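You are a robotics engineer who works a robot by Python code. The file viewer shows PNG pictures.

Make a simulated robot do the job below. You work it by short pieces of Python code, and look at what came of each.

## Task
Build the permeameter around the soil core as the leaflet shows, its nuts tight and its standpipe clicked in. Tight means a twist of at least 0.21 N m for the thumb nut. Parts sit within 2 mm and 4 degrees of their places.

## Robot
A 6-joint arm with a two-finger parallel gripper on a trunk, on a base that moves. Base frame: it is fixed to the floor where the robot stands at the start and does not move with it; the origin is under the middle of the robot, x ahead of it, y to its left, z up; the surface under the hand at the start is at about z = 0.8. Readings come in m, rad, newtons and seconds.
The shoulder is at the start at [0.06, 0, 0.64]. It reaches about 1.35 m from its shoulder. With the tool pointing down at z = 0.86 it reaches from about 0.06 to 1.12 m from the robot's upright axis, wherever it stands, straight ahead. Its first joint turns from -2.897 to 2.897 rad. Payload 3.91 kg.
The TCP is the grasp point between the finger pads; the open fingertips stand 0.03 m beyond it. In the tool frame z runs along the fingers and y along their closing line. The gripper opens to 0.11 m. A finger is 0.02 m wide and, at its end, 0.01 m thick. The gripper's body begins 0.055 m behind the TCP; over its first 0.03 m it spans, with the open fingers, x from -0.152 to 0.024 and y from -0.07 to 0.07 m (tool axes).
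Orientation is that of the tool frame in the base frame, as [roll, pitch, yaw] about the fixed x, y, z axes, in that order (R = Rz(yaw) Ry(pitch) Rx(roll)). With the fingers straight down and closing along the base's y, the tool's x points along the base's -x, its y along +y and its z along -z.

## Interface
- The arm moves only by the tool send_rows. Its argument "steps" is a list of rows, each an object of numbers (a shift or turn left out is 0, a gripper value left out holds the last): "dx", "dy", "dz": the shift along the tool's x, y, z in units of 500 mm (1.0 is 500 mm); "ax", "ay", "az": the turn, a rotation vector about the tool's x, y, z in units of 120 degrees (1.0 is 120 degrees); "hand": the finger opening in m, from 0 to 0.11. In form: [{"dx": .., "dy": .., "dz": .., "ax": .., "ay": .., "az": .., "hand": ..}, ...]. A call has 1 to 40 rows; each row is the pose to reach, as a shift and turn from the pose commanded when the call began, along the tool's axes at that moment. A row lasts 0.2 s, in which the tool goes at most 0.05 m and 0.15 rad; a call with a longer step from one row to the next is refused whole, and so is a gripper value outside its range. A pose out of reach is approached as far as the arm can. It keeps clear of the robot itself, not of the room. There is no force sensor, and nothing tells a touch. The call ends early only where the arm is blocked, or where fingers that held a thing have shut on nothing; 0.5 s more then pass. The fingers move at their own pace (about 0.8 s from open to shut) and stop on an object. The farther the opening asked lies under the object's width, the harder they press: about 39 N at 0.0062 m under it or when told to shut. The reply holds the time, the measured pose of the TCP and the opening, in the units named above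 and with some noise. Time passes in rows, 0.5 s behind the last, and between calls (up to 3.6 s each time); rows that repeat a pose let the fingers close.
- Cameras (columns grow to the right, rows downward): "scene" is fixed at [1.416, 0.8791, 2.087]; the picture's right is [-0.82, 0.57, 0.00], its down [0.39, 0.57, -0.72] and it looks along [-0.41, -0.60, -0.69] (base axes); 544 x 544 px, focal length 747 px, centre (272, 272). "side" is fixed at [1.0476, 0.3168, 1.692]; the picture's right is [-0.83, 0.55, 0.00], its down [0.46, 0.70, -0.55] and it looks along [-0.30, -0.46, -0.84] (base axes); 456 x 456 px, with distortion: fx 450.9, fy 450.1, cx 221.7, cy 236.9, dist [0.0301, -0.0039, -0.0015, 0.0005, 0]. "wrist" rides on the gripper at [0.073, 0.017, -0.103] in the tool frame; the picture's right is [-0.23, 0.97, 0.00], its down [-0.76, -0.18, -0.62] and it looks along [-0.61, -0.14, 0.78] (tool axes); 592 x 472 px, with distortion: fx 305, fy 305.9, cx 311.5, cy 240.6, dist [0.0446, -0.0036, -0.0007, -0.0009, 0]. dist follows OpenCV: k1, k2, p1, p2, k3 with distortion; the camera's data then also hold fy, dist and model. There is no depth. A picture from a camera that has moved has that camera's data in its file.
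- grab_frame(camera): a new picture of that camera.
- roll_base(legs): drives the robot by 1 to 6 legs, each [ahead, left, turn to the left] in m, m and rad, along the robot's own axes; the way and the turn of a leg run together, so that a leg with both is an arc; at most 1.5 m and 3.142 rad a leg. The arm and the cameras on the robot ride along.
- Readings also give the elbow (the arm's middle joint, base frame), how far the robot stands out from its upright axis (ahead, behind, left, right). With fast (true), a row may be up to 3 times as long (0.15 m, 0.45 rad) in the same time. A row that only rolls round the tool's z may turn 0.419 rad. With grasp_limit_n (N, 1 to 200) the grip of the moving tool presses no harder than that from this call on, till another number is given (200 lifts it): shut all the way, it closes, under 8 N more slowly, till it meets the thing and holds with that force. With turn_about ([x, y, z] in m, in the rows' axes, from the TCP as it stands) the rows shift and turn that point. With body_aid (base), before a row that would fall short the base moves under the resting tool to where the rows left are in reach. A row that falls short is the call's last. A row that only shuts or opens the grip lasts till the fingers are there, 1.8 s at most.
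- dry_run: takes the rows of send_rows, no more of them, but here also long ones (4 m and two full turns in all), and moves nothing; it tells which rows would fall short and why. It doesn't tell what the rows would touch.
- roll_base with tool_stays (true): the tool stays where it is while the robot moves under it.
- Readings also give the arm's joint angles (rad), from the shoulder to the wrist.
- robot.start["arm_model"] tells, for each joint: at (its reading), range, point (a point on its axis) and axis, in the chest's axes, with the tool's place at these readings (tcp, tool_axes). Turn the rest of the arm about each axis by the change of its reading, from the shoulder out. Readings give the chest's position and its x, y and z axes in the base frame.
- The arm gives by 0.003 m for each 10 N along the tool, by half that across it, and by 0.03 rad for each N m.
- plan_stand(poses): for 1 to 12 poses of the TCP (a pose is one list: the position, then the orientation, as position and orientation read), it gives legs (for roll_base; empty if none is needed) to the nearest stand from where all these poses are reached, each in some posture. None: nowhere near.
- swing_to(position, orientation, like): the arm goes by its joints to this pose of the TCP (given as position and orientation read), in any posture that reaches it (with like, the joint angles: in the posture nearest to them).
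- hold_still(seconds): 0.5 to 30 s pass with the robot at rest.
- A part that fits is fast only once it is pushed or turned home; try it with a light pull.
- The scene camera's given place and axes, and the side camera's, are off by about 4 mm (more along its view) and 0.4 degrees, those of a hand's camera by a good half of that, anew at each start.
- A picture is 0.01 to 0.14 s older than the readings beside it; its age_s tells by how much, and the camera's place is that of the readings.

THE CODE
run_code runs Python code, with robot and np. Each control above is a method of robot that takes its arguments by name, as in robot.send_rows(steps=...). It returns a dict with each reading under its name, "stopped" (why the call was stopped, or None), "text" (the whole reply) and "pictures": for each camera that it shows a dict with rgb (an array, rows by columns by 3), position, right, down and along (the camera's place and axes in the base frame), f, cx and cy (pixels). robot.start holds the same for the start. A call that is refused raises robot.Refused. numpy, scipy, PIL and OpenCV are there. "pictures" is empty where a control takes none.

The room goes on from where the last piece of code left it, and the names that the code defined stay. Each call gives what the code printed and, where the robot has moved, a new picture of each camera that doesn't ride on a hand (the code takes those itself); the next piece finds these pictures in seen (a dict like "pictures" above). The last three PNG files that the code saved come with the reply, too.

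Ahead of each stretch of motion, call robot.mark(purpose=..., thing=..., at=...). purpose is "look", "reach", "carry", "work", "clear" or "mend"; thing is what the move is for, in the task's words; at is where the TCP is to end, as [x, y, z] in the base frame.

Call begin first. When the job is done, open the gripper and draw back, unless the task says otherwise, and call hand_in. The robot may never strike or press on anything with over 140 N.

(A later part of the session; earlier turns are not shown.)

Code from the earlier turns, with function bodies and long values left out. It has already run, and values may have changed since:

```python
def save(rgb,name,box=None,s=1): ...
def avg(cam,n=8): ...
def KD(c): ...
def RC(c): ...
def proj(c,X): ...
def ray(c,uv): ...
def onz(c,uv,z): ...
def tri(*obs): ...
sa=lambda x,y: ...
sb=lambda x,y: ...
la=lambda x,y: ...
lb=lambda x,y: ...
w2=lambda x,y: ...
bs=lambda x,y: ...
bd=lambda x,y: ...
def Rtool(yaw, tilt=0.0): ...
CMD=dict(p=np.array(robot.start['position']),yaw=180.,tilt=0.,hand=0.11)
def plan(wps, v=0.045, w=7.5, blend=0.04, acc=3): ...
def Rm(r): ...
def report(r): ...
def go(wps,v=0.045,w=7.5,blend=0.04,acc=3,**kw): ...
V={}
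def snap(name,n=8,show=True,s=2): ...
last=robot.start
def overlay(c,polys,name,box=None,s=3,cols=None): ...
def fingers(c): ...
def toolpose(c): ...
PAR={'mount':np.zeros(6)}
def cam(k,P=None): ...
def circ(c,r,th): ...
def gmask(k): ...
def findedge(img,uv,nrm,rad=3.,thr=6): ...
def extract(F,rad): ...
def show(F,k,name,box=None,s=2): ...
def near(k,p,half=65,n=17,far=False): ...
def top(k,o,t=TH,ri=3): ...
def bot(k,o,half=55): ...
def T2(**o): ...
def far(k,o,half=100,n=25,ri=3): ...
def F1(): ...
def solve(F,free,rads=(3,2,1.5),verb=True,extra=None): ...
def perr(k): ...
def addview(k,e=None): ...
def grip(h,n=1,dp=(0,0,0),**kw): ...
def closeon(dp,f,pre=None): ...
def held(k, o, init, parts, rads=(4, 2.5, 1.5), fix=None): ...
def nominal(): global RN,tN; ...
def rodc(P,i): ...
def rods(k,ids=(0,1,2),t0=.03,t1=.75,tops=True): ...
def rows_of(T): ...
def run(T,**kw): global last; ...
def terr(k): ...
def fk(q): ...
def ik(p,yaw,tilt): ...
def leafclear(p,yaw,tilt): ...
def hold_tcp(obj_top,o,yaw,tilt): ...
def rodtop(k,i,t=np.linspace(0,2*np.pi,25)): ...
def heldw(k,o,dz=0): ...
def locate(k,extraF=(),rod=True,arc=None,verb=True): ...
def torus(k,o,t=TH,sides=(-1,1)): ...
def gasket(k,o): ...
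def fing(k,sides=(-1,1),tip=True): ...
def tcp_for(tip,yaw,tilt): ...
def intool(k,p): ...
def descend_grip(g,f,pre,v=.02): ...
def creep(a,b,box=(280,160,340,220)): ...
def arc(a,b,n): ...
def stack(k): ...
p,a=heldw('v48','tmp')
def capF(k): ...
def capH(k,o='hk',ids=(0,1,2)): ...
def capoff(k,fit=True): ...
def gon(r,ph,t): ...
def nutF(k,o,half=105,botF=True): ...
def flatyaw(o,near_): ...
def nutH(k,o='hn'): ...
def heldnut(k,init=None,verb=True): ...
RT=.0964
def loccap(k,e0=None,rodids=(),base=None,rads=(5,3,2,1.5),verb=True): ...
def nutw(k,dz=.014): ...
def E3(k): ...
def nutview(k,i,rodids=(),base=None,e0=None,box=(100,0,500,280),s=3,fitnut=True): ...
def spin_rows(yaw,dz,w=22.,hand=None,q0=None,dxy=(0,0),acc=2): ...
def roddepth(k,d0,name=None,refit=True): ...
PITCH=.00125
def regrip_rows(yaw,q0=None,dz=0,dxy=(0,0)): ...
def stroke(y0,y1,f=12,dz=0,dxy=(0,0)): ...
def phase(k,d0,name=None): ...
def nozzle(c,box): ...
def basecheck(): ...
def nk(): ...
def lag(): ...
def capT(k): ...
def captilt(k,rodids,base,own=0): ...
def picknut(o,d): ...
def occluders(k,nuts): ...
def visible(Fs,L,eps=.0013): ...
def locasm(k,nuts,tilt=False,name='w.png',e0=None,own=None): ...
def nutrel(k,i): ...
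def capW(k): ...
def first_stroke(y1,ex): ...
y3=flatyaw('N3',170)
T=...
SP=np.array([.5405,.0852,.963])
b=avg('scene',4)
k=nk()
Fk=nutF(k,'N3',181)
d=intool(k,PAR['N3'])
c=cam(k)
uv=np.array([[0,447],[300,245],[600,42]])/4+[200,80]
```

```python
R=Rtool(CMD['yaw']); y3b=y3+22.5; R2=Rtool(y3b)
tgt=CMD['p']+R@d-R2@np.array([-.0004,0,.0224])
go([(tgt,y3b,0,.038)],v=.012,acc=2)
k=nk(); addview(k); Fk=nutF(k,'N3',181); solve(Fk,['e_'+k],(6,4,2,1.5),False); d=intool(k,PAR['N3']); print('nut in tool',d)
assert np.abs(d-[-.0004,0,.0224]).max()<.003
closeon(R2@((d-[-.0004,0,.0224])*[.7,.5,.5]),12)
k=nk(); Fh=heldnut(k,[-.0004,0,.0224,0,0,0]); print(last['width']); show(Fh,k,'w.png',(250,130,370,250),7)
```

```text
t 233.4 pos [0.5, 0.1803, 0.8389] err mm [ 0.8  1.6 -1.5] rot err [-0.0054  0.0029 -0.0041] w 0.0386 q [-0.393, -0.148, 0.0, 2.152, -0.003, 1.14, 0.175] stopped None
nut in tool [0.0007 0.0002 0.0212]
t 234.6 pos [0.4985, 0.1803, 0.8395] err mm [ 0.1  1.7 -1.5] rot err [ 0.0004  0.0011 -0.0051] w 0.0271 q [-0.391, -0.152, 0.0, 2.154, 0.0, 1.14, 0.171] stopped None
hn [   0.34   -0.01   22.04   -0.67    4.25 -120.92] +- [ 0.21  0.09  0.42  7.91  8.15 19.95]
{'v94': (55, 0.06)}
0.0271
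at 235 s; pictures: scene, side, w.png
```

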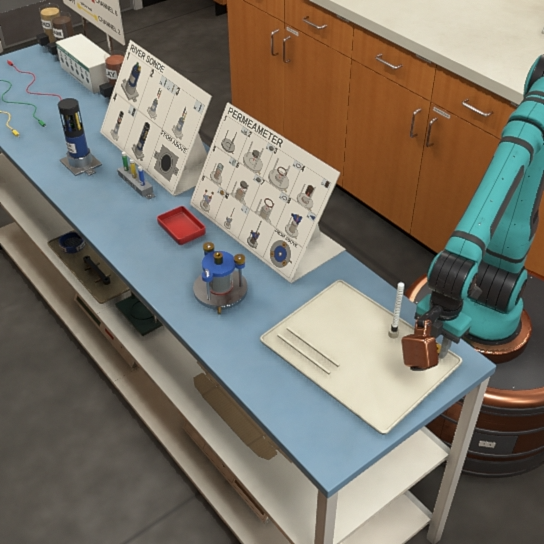

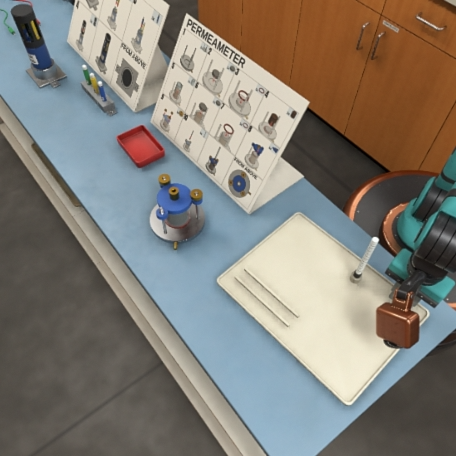

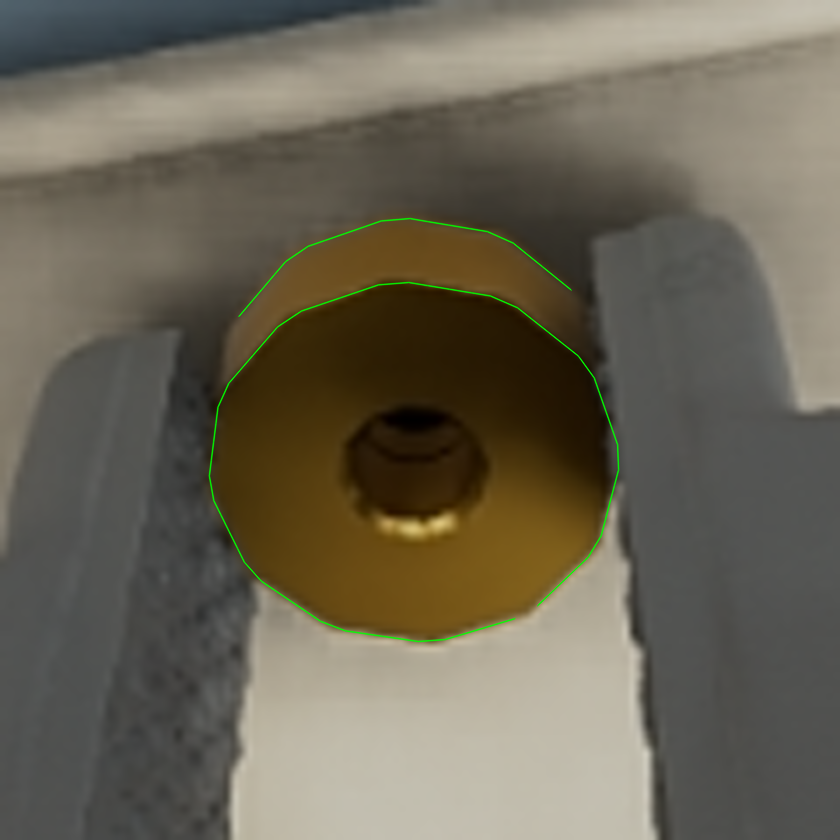

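```python
rC=rodc(PAR,2); hv=hold_tcp(rC+[0,0,RT+.019],'hn',323,0)-[.0013,.0008,-.001]; print(hv)
robot.mark(purpose='carry',thing='third thumb nut',at=(hv-[0,0,.018]).tolist())
p0=CMD['p'].copy()
T=plan([(np.r_[p0[:2],1.03],CMD['yaw']+5,0,0),([.62,.025,1.028],240,0,0),(np.r_[hv[:2],.992],323,0,0),(hv,323,0,0)],v=.04,w=8,blend=.04,acc=4)
print(min((np.linalg.norm((SP-q[:3])[:2]),q[2]) for q in T),[ (np.linalg.norm((SP-q[:3])[:2]).round(3),q[2].round(3)) for q in T[3:14]])
run(T); k=nk(); heldnut(k); locasm(k,[0,1]); d=nutrel(k,2)
```

```text
[ 0.8313 -0.2494  0.9512]
(np.float64(0.02898489850761627), np.float64(1.0288349028911061)) [(np.float64(0.102), np.float64(0.939)), (np.float64(0.102), np.float64(0.979)), (np.float64(0.095), np.float64(1.017)), (np.float64(0.063), np.float64(1.03)), (np.float64(0.033), np.float64(1.029)), (np.float64(0.029), np.float64(1.029)), (np.float64(0.057), np.float64(1.028)), (np.float64(0.091), np.float64(1.028)), (np.float64(0.124), np.float64(1.025)), (np.float64(0.156), np.float64(1.022)), (np.float64(0.189), np.float64(1.019))]
t 240.5 pos [0.8336, -0.2477, 0.951] err mm [ 2.3  1.7 -0.2] rot err [-0.0009 -0.0006 -0.0062] w 0.027 q [0.311, 0.368, 0.0, 1.314, 0.002, 1.452, -2.801] stopped None
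hn [   0.2     0.03   22.1     0.      3.57 -127.95] +- [ 0.21  0.09  0.43  8.    8.15 21.28]
{'v95': (54, 0.06)}
e_v95 [ 2.13 -2.69  1.03 -0.84 -0.31  0.3 ] +- [0.25 0.16 0.2  0.97 1.71 2.15]
ct [-0.19  0.09  0.05 -2.09 -1.55 -4.06] +- [0.14 0.08 0.23 2.82 2.64 2.39]
{'v95': (198, 0.13)}
v95 tip err mm [ 2.98 -0.05 -0.33] rot [ 0.0006  0.0003 -0.0046]
nut bottom - rod top [ 1.54 -0.79  5.61]
at 241 s; pictures: scene, side, w.png
```

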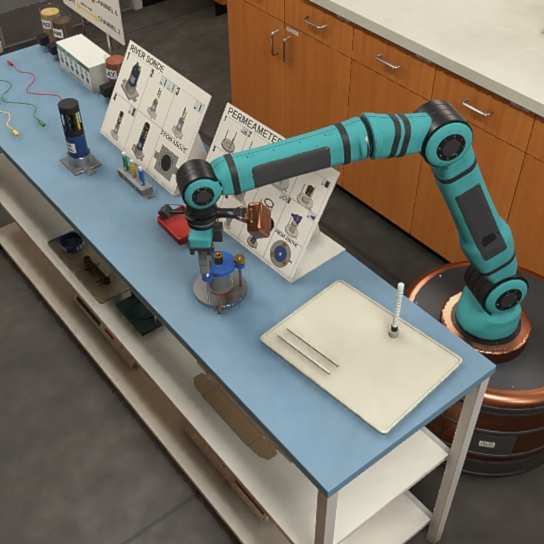

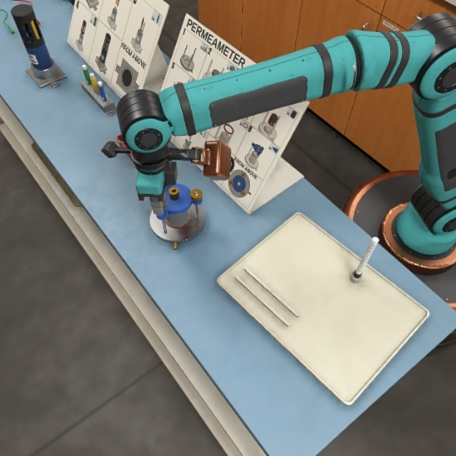

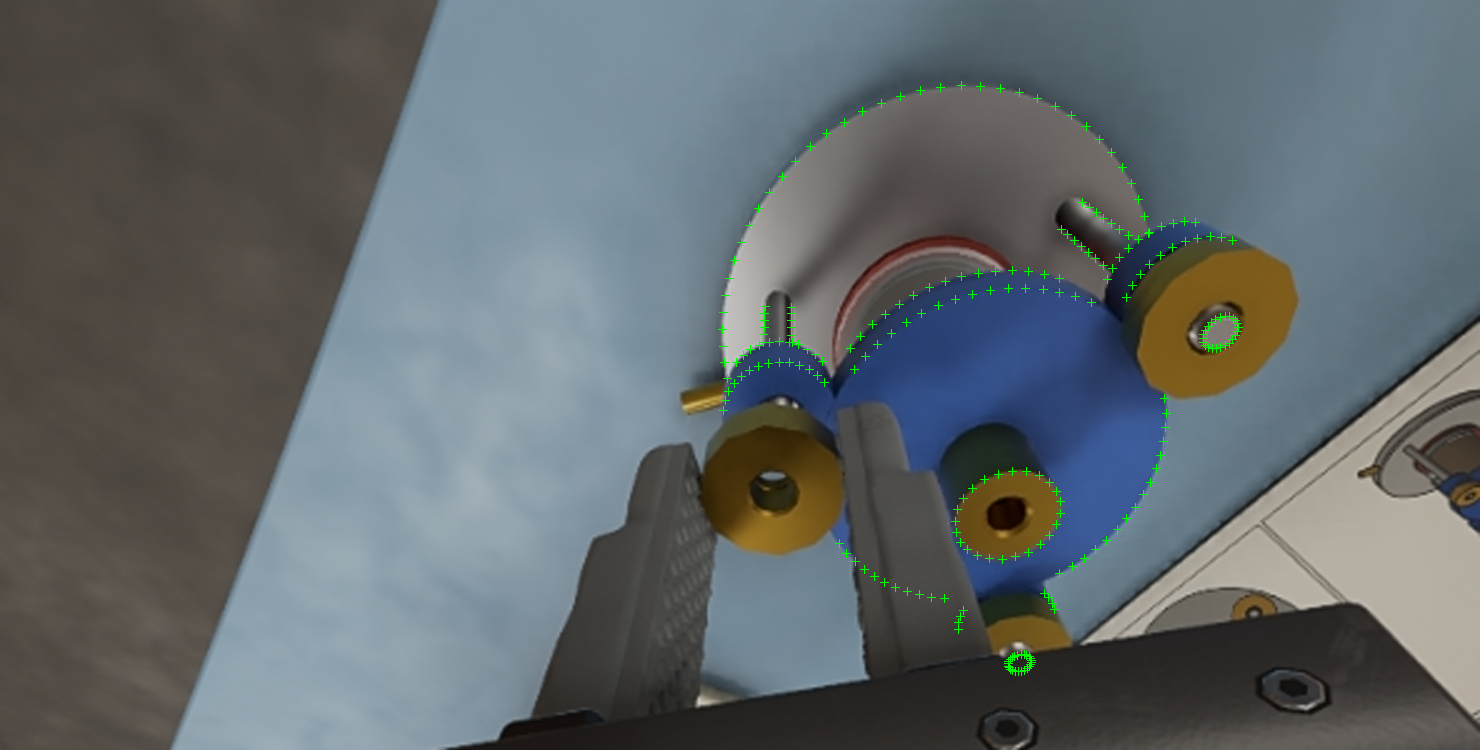

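```python
go([(CMD['p']-d+[0,0,.0003],None,0,0)],v=.004,acc=1)
k=nk(); heldnut(k); locasm(k,[0,1]); d=nutrel(k,2)
```

```text
t 241.4 pos [0.8307, -0.247, 0.9459] err mm [ 1.   1.6 -0. ] rot err [-0.0009 -0.0006 -0.0062] w 0.027 q [0.311, 0.365, 0.0, 1.33, 0.002, 1.44, -2.801] stopped None
hn [   0.22    0.     22.07    1.86    4.72 -132.72] +- [ 0.22  0.09  0.44  8.01  8.42 21.19]
{'v96': (53, 0.07)}
e_v96 [ 1.26 -2.13  0.36 -0.98  0.51  0.54] +- [0.24 0.15 0.19 0.93 1.67 2.14]
ct [-0.19  0.08  0.07 -1.66 -1.8  -3.54] +- [0.14 0.08 0.22 2.75 2.59 2.36]
{'v96': (200, 0.12)}
v96 tip err mm [ 2.5   0.38 -0.48] rot [ 0.0002 -0.0002 -0.0044]
nut bottom - rod top [-0.44  0.43  0.18]
at 241 s; pictures: scene, side, w.png
```

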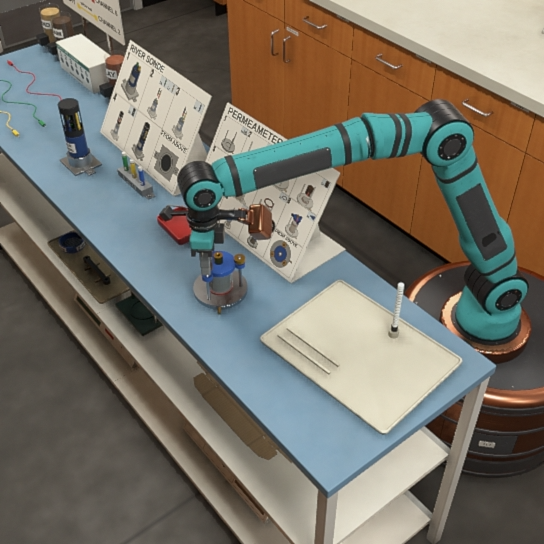

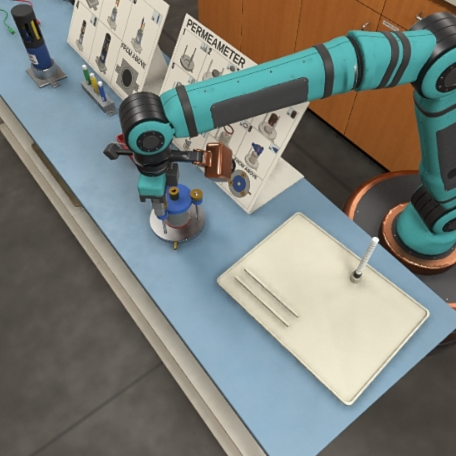

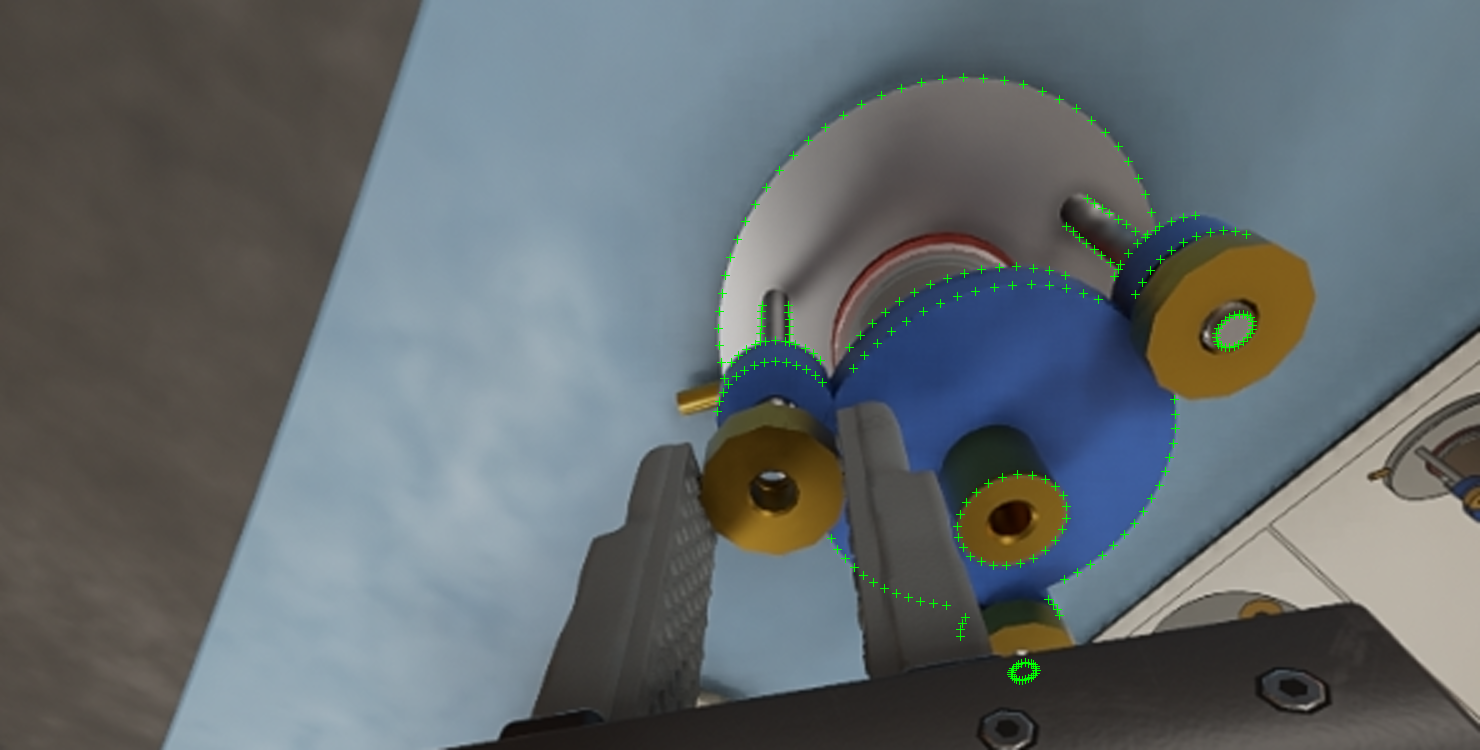

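```python
p0=CMD['p'].copy(); cxy=np.r_[-d[:2],0]*.9
go([(p0+cxy+[0,0,-.001],None,0,0),(p0+cxy+[0,0,-.0117-d[2]],None,0,0)],v=.003,acc=1,blend=.0005)
k=nk(); heldnut(k); locasm(k,[0,1]); d=nutrel(k,2); ph,dd=phase(k,.0025,'a.png')
```

```text
t 242.5 pos [0.8316, -0.2484, 0.9361] err mm [1.5 0.6 2. ] rot err [-0.0009 -0.0006 -0.0062] w 0.0274 q [0.311, 0.367, 0.0, 1.349, 0.002, 1.419, -2.803] stopped None
hn [   0.6     0.01   22.16    0.68    4.91 -132.45] +- [ 0.22  0.09  0.44  8.02  8.22 20.59]
{'v97': (54, 0.05)}
e_v97 [ 3.15 -2.99 -0.3  -0.51  0.51 -0.37] +- [0.22 0.14 0.18 0.88 1.65 2.15]
ct [-0.23  0.09  0.05 -1.83 -2.78 -3.73] +- [0.14 0.08 0.21 2.65 2.66 2.41]
{'v97': (196, 0.12)}
v97 tip err mm [2.5  0.53 0.16] rot [ 0.0004 -0.0016 -0.004 ]
nut bottom - rod top [  0.26  -0.04 -11.15]
v97 rod top below nut top, mm [ 2.32 -0.  ] nut [   0.6     0.01   22.17   -0.84    4.59 -133.05]
   phase in tool deg -7.6 world 0.6 q6 lag -0.0038
at 242 s; pictures: scene, side, w.png, a.png
```

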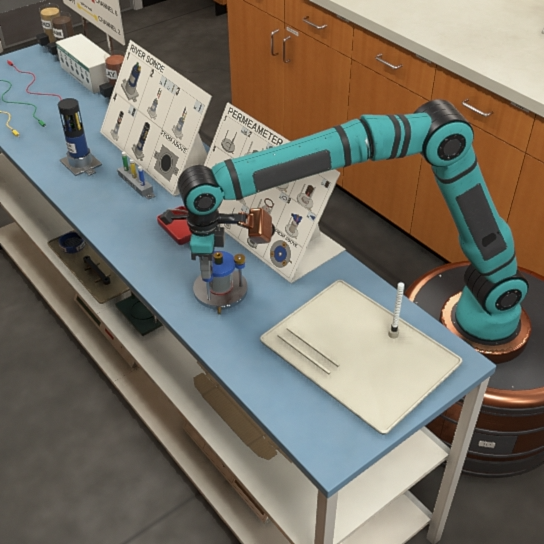

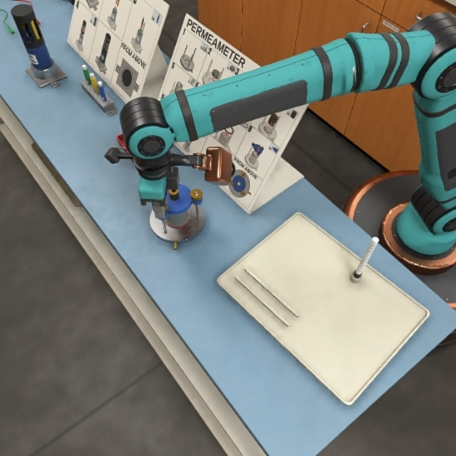

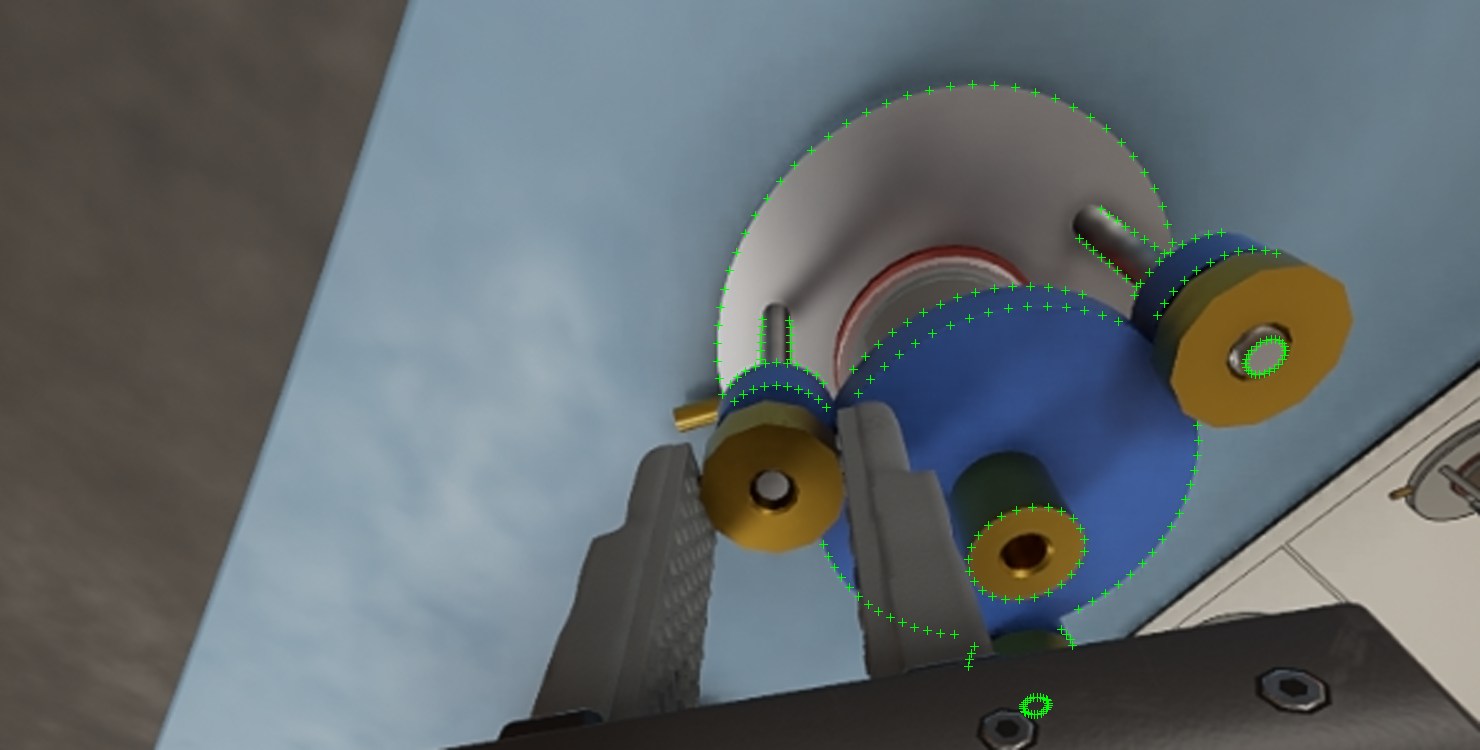

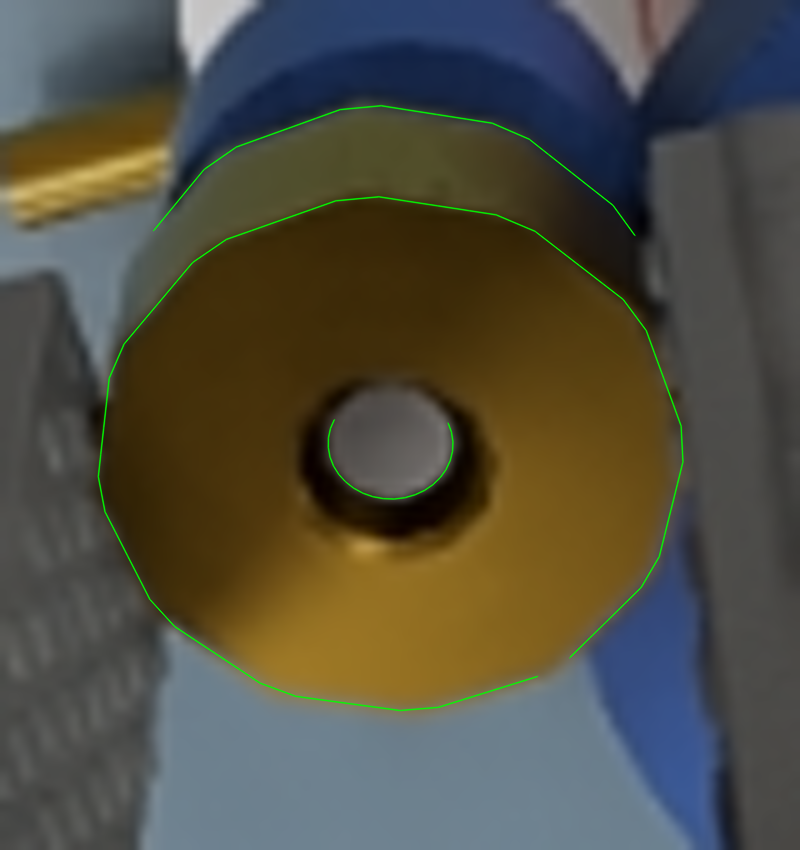

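```python
robot.mark(purpose='work',thing='third thumb nut',at=(CMD['p']-[0,0,.005]).tolist())
dxy=first_stroke(-7,.0009); k=nk(); ph,dd=phase(k,.0012,'a.png'); print(last['width'],lag(),dxy)
```

```text
t 246.2 pos [0.8308, -0.2478, 0.9326] err mm [ 0.8  1.7 -0.8] rot err [ 0.0008 -0.0062 -0.0068] w 0.0273 q [0.312, 0.365, 0.0, 1.353, 0.003, 1.414, 2.957] stopped None
v98 rod top below nut top, mm [1.13 0.03] nut [   0.77   -0.03   22.12   -1.24    3.44 -117.56]
   phase in tool deg -6.7 world 29.7 q6 lag -0.0052
0.0273 -0.0052342987706035515 [ 0.0009 -0.0001]
at 246 s; pictures: scene, side, a.png
```

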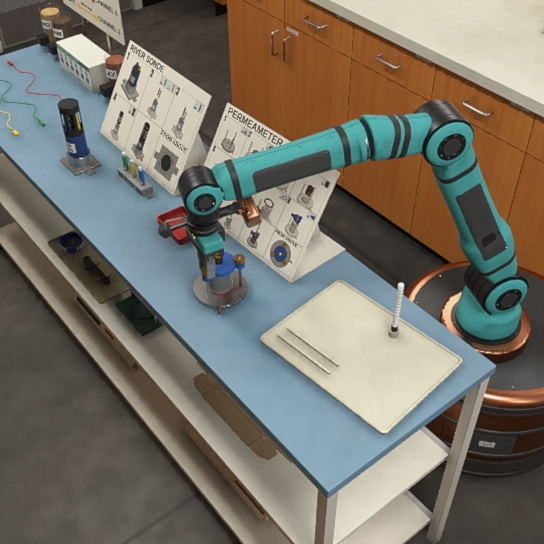

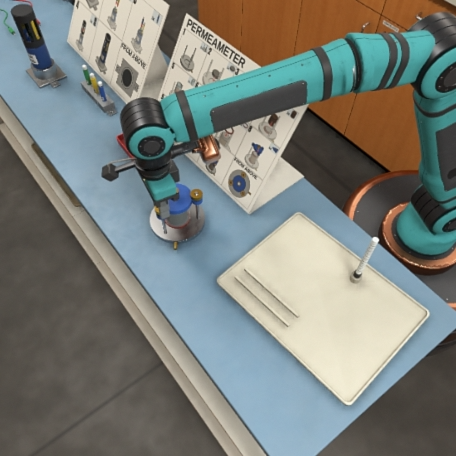

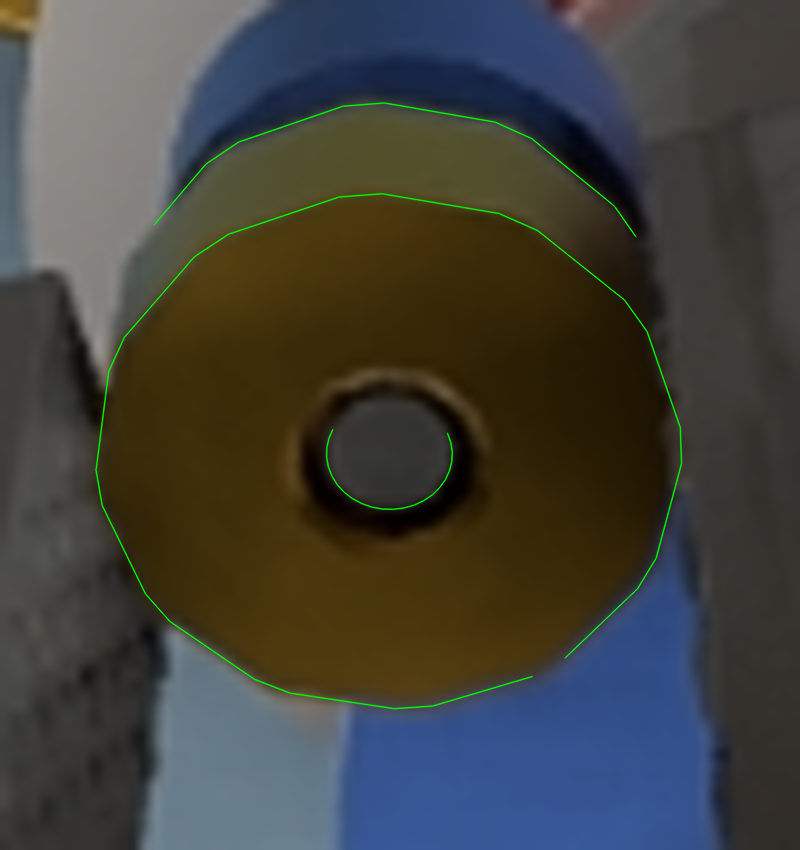

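```python
stroke(323,-7,dxy=dxy,dz=-.0002); k=nk(); ph,dd=phase(k,.0,None); print(last['width'],lag())
```

```text
t 255.1 pos [0.8318, -0.2471, 0.9321] err mm [1.  2.5 0.1] rot err [-0.0003 -0.007  -0.0008] w 0.0256 q [0.312, 0.367, 0.0, 1.353, 0.003, 1.412, 2.953] stopped None
v99 rod top below nut top, mm [0.2  0.09] nut [   0.14   -0.05   21.94   -0.33    3.87 -132.52]
   phase in tool deg -7.6 world 0.6 q6 lag -0.0012
0.0256 -0.001234298770603548
at 255 s; pictures: scene, side
```

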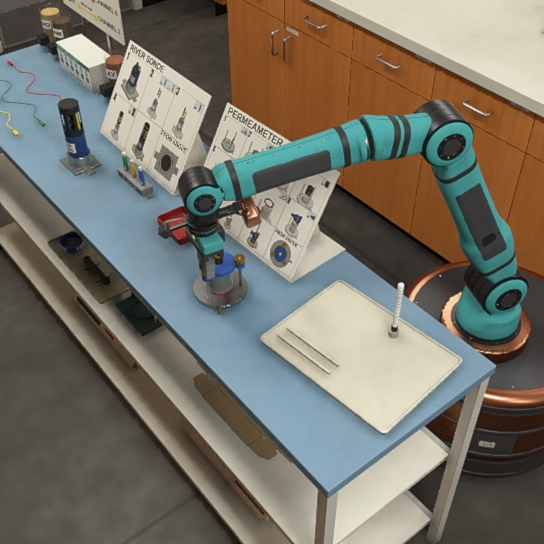

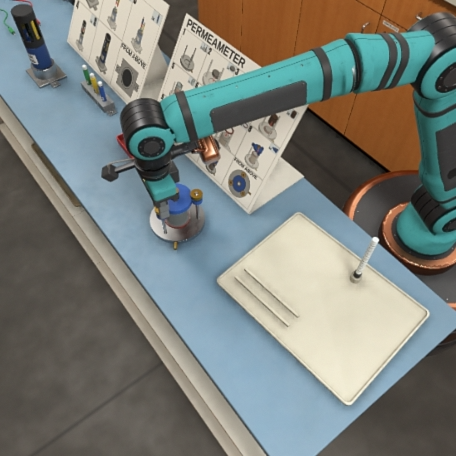

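```python
stroke(308,-7,dxy=(.0003,0)); k=nk(); ph,dd=phase(k,-.001,None); print(last['width'],lag())
assert dd>-.0013
stroke(308,-7); k=nk(); ph,dd=phase(k,-.002,'a.png'); print(last['width'],lag()); locasm(k,[0,1,2],True); basecheck()
```

```text
t 263.6 pos [0.8319, -0.2474, 0.93] err mm [ 0.8  2.2 -0.9] rot err [-0.0013  0.0022 -0.0048] w 0.0256 q [0.311, 0.368, 0.0, 1.351, 0.0, 1.417, 2.958] stopped None
v100 rod top below nut top, mm [-0.87  0.01] nut [  0.47   0.03  21.94  -1.06   9.48 128.59]
   phase in tool deg 7.4 world 15.6 q6 lag -0.0052
0.0256 -0.005234298770603996
t 272.0 pos [0.8318, -0.2475, 0.9307] err mm [0.7 2.1 0.9] rot err [ 0.0011 -0.0042 -0.0078] w 0.0256 q [0.312, 0.368, 0.0, 1.354, 0.002, 1.408, 2.96] stopped None
v101 rod top below nut top, mm [-2.01  0.02] nut [  -0.42   -0.02   21.91   -1.19    3.47 -134.08]
   phase in tool deg -7.7 world 0.7 q6 lag -0.0082
0.0256 -0.008234298770603665
e_v101 [ 2.85 -1.86  0.58  1.18 -0.95 -0.04] +- [0.13 0.09 0.14 0.97 1.15 1.17]
ct [-0.25 -0.02  0.19 -8.93  1.84 -1.68] +- [0.17 0.1  0.32 6.42 9.97 3.94]
{'v101': (185, 0.13)}
v101 tip err mm [ 2.43  0.6  -0.33] rot [-0.0012 -0.0049 -0.0079]
outlet shift px [-0.02 -0.31] [-0.01 -0.36]
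at 272 s; pictures: scene, side, a.png, w.png
```

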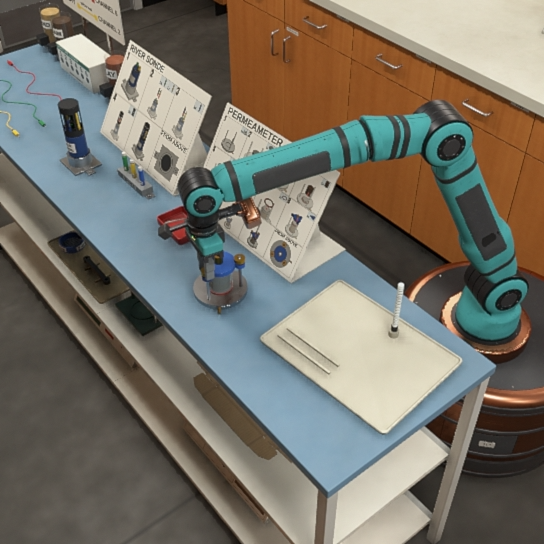

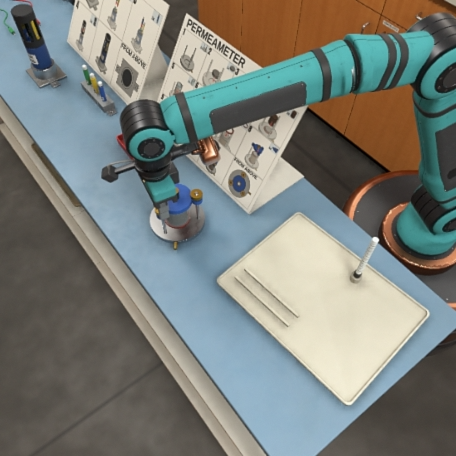

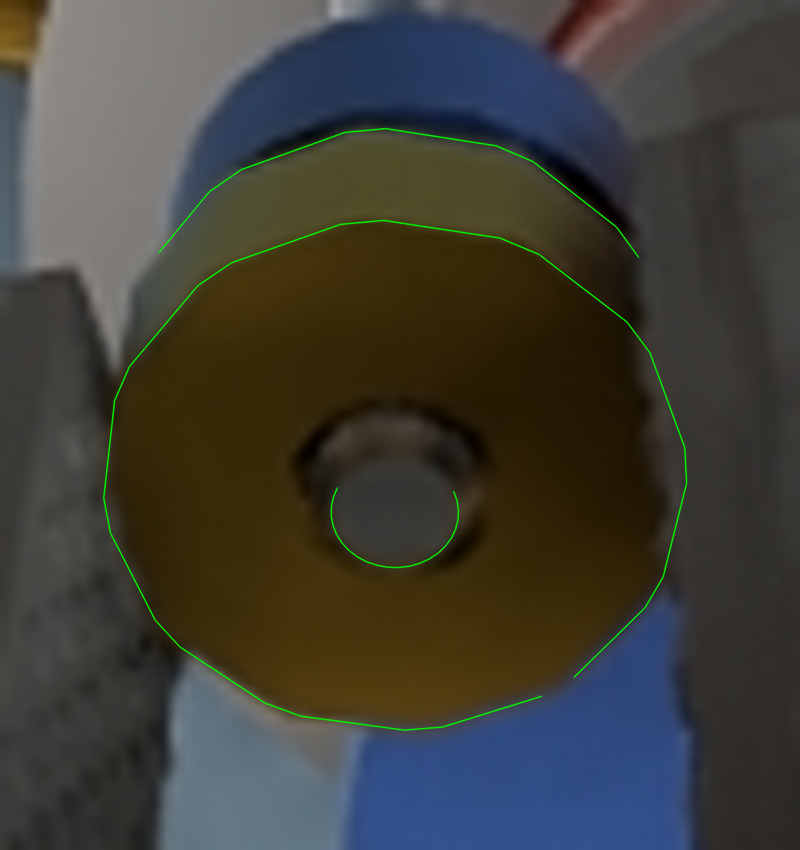

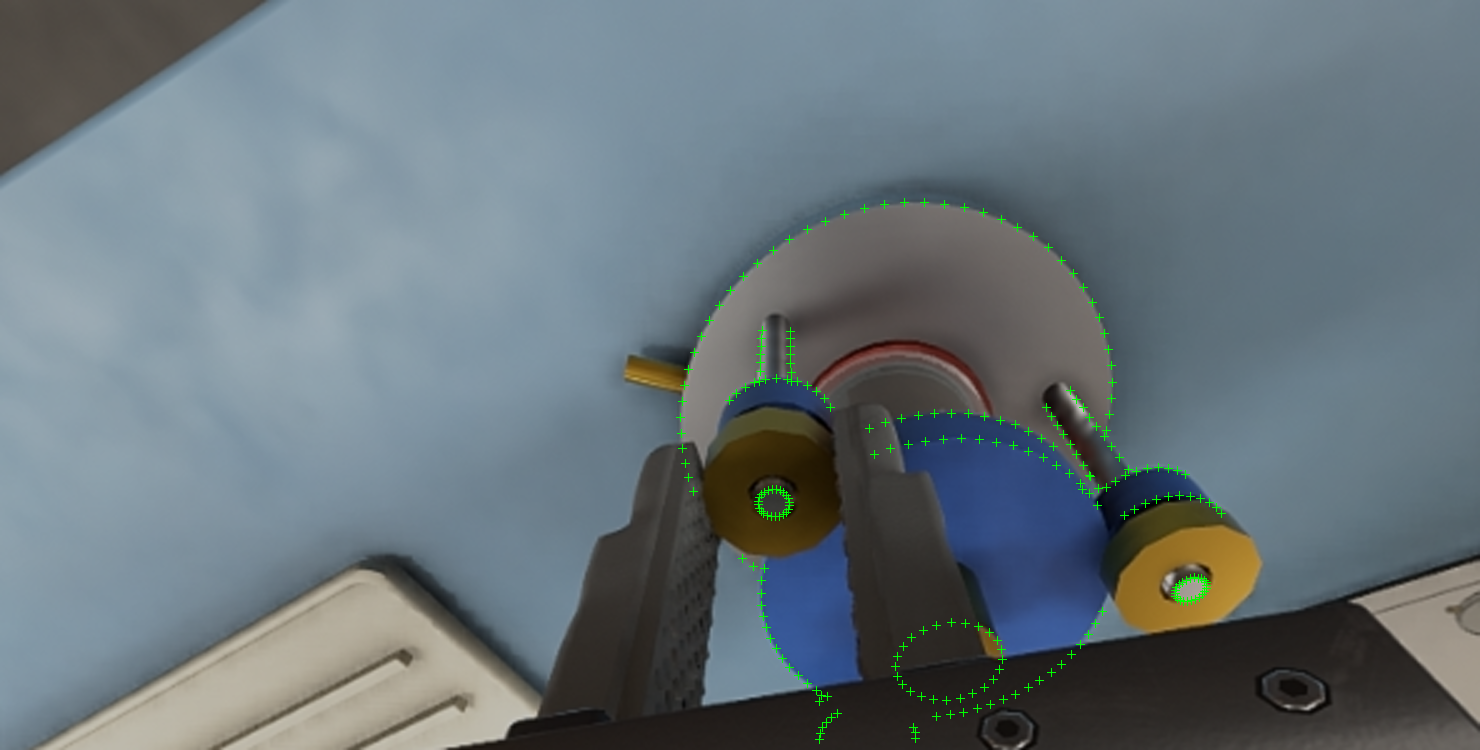

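```python
def state(d0=-.0025,name=None):
    k=nk(); ph,dd=phase(k,d0,None); locasm(k,[0,1,2],True,name); print('>> yaw',round(float(CMD['yaw']),1),'w',last['width'],'lag',round(lag(),4),'phase',round(ph,1),'depth',round(dd*1e3,2),'tilt',PAR['ct'][3:].round(4)); return k,ph,dd
stroke(308,158); k,ph,dd=state(name='w.png')
```

```text
t 278.7 pos [0.8319, -0.2476, 0.9303] err mm [0.8 2.  1. ] rot err [ 0.0018 -0.0051  0.0024] w 0.0256 q [0.312, 0.368, 0.0, 1.354, 0.003, 1.408, 0.07] stopped None
v102 rod top below nut top, mm [-2.32  0.07] nut [  0.4    0.07  22.09   0.17  12.44 118.17]
   phase in tool deg 6.8 world 1.2 q6 lag 0.002
e_v102 [ 1.36  0.36 -0.33 -0.1  -0.15  1.6 ] +- [0.13 0.13 0.17 1.49 1.44 1.66]
ct [ 0.06 -0.22  0.11 -2.68 -1.47 -5.57] +- [0.09 0.13 0.22 2.97 2.93 2.35]
{'v102': (161, 0.18)}
v102 tip err mm [1.9  0.61 0.04] rot [ 0.0014 -0.0063  0.0035]
>> yaw 158.0 w 0.0256 lag 0.002 phase 6.8 depth -2.32 tilt [-0.0027 -0.0015 -0.0056]
at 279 s; pictures: scene, side, w.png
```

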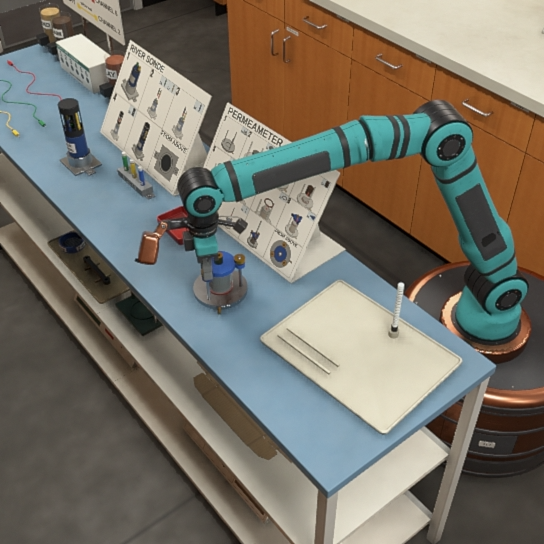

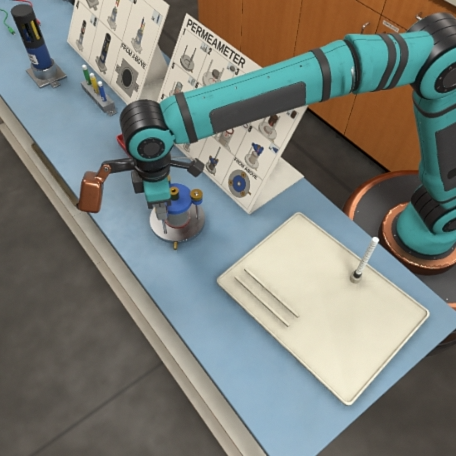

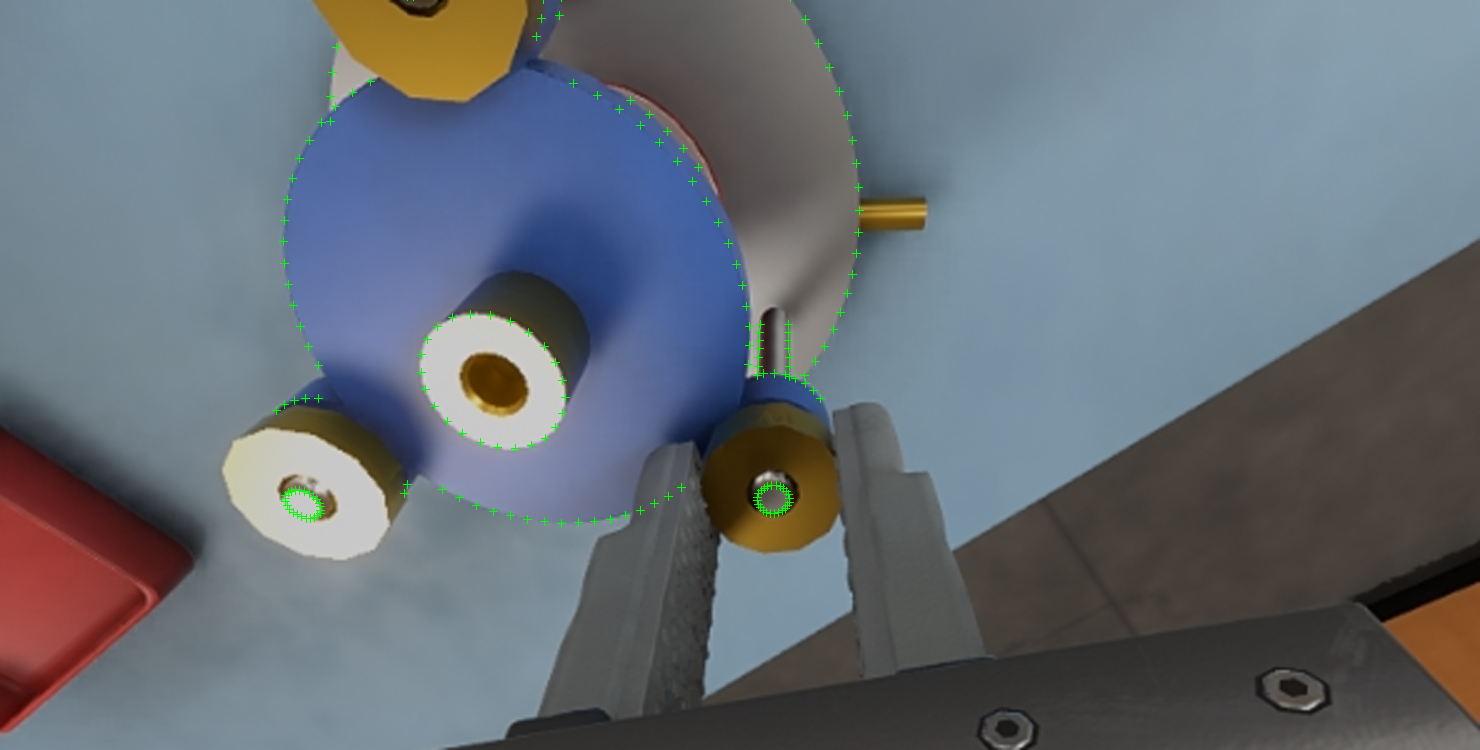

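```python
def turn(a,w=10.,**kw): run(spin_rows(CMD['yaw']-a,-PITCH*a/360,w,acc=1),**kw)
turn(45); k,ph,dd=state(name='w.png')
```

```text
t 280.5 pos [0.8319, -0.2478, 0.929] err mm [ 0.8  1.8 -0.2] rot err [-0.0003 -0.0019 -0.0002] w 0.0267 q [0.311, 0.368, 0.0, 1.354, 0.002, 1.412, 0.857] stopped None
v103 rod top below nut top, mm [-2.02  0.12] nut [ 1.    0.15 20.18 -1.04 11.12 30.69]
   phase in tool deg 1.8 world 21.2 q6 lag 0.0014
e_v103 [ 0.93  1.1   0.55 -0.31 -0.53  0.82] +- [0.17 0.26 0.18 1.67 1.5  2.57]
ct [-0.07 -0.34 -0.33  0.71  0.06 -4.2 ] +- [0.15 0.16 0.3  3.37 3.55 3.24]
{'v103': (189, 0.13)}
v103 tip err mm [ 1.8   0.65 -0.42] rot [ 0.001  -0.0019  0.0018]
>> yaw 113.0 w 0.0267 lag 0.0014 phase 1.8 depth -2.02 tilt [ 0.0007  0.0001 -0.0042]
at 281 s; pictures: scene, side, w.png
```

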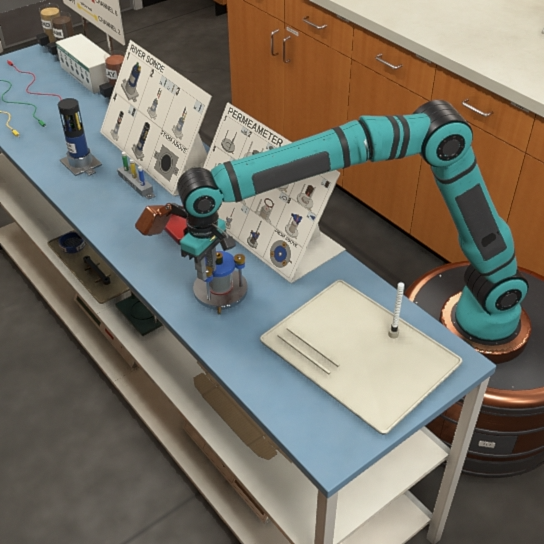

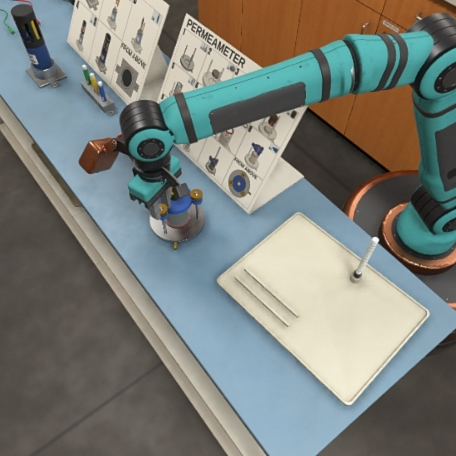

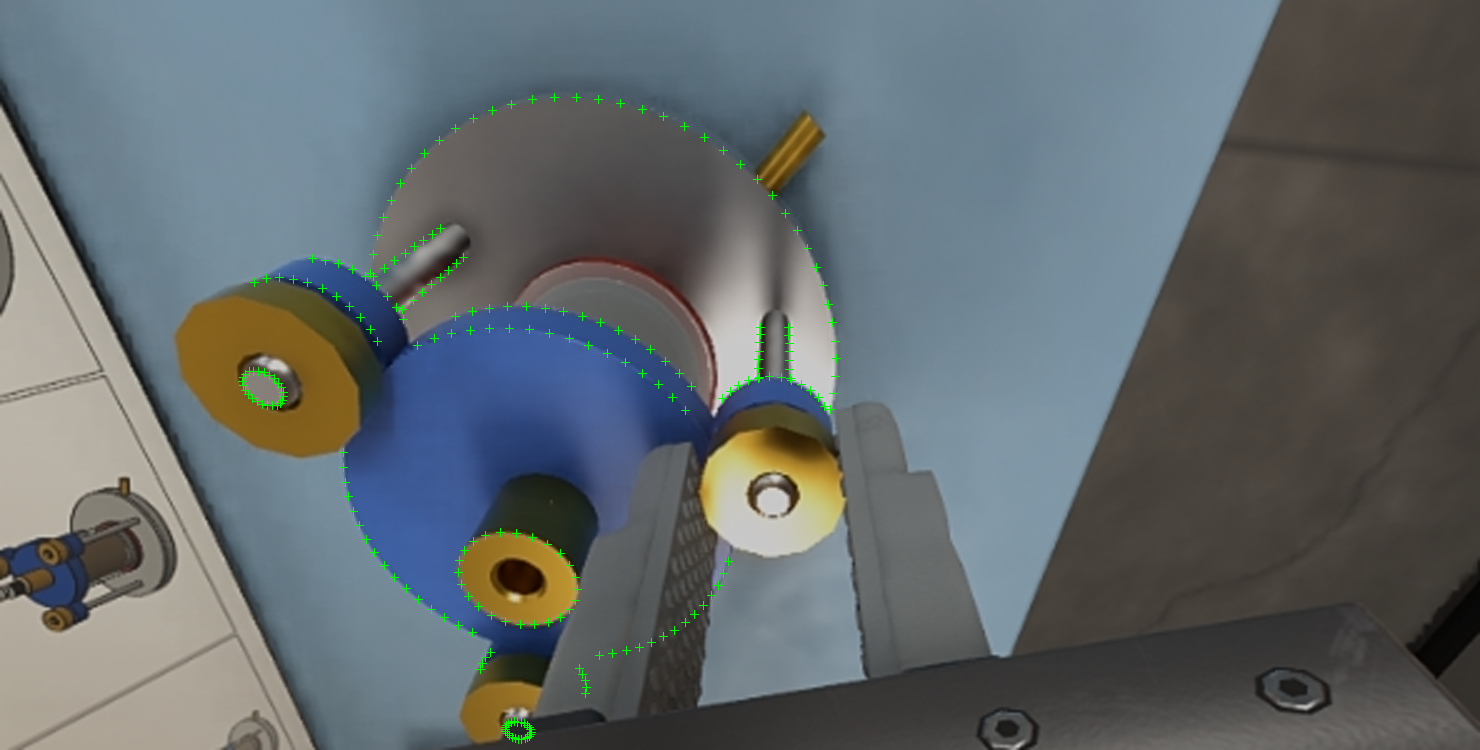

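```python
k0=k
turn(20,w=5.,grasp_limit_n=22); k,ph,dd=state(name='w.png'); phase(k,-.0025,'a.png'); basecheck()
```

```text
t 281.9 pos [0.8317, -0.2475, 0.9291] err mm [0.6 2.1 0. ] rot err [ 0.0041 -0.0024  0.0058] w 0.0254 q [0.312, 0.37, 0.0, 1.354, 0.005, 1.412, 1.197] stopped None
v104 rod top below nut top, mm [-2.37  0.04] nut [  -0.15    0.05   21.57    3.75   -1.54 -152.46]
   phase in tool deg -8.7 world 11.7 q6 lag 0.0094
e_v104 [ 1.8   1.18 -0.18  0.52 -0.85  1.05] +- [0.09 0.11 0.14 1.08 0.97 1.16]
ct [-0.14 -0.27 -0.24  1.12 -1.89 -2.3 ] +- [0.12 0.13 0.26 4.41 4.16 2.67]
{'v104': (201, 0.14)}
v104 tip err mm [ 1.67  1.15 -0.34] rot [ 0.0046 -0.0038  0.0097]
>> yaw 93.0 w 0.0254 lag 0.0094 phase -8.7 depth -2.37 tilt [ 0.0011 -0.0019 -0.0023]
v104 rod top below nut top, mm [-2.37  0.04] nut [  -0.16    0.04   21.59    3.74   -2.06 -152.65]
   phase in tool deg -8.7 world 11.7 q6 lag 0.0094
outlet shift px [-0.05 -0.06] [-0.01 -0.26]
at 282 s; pictures: scene, side, w.png, a.png
```

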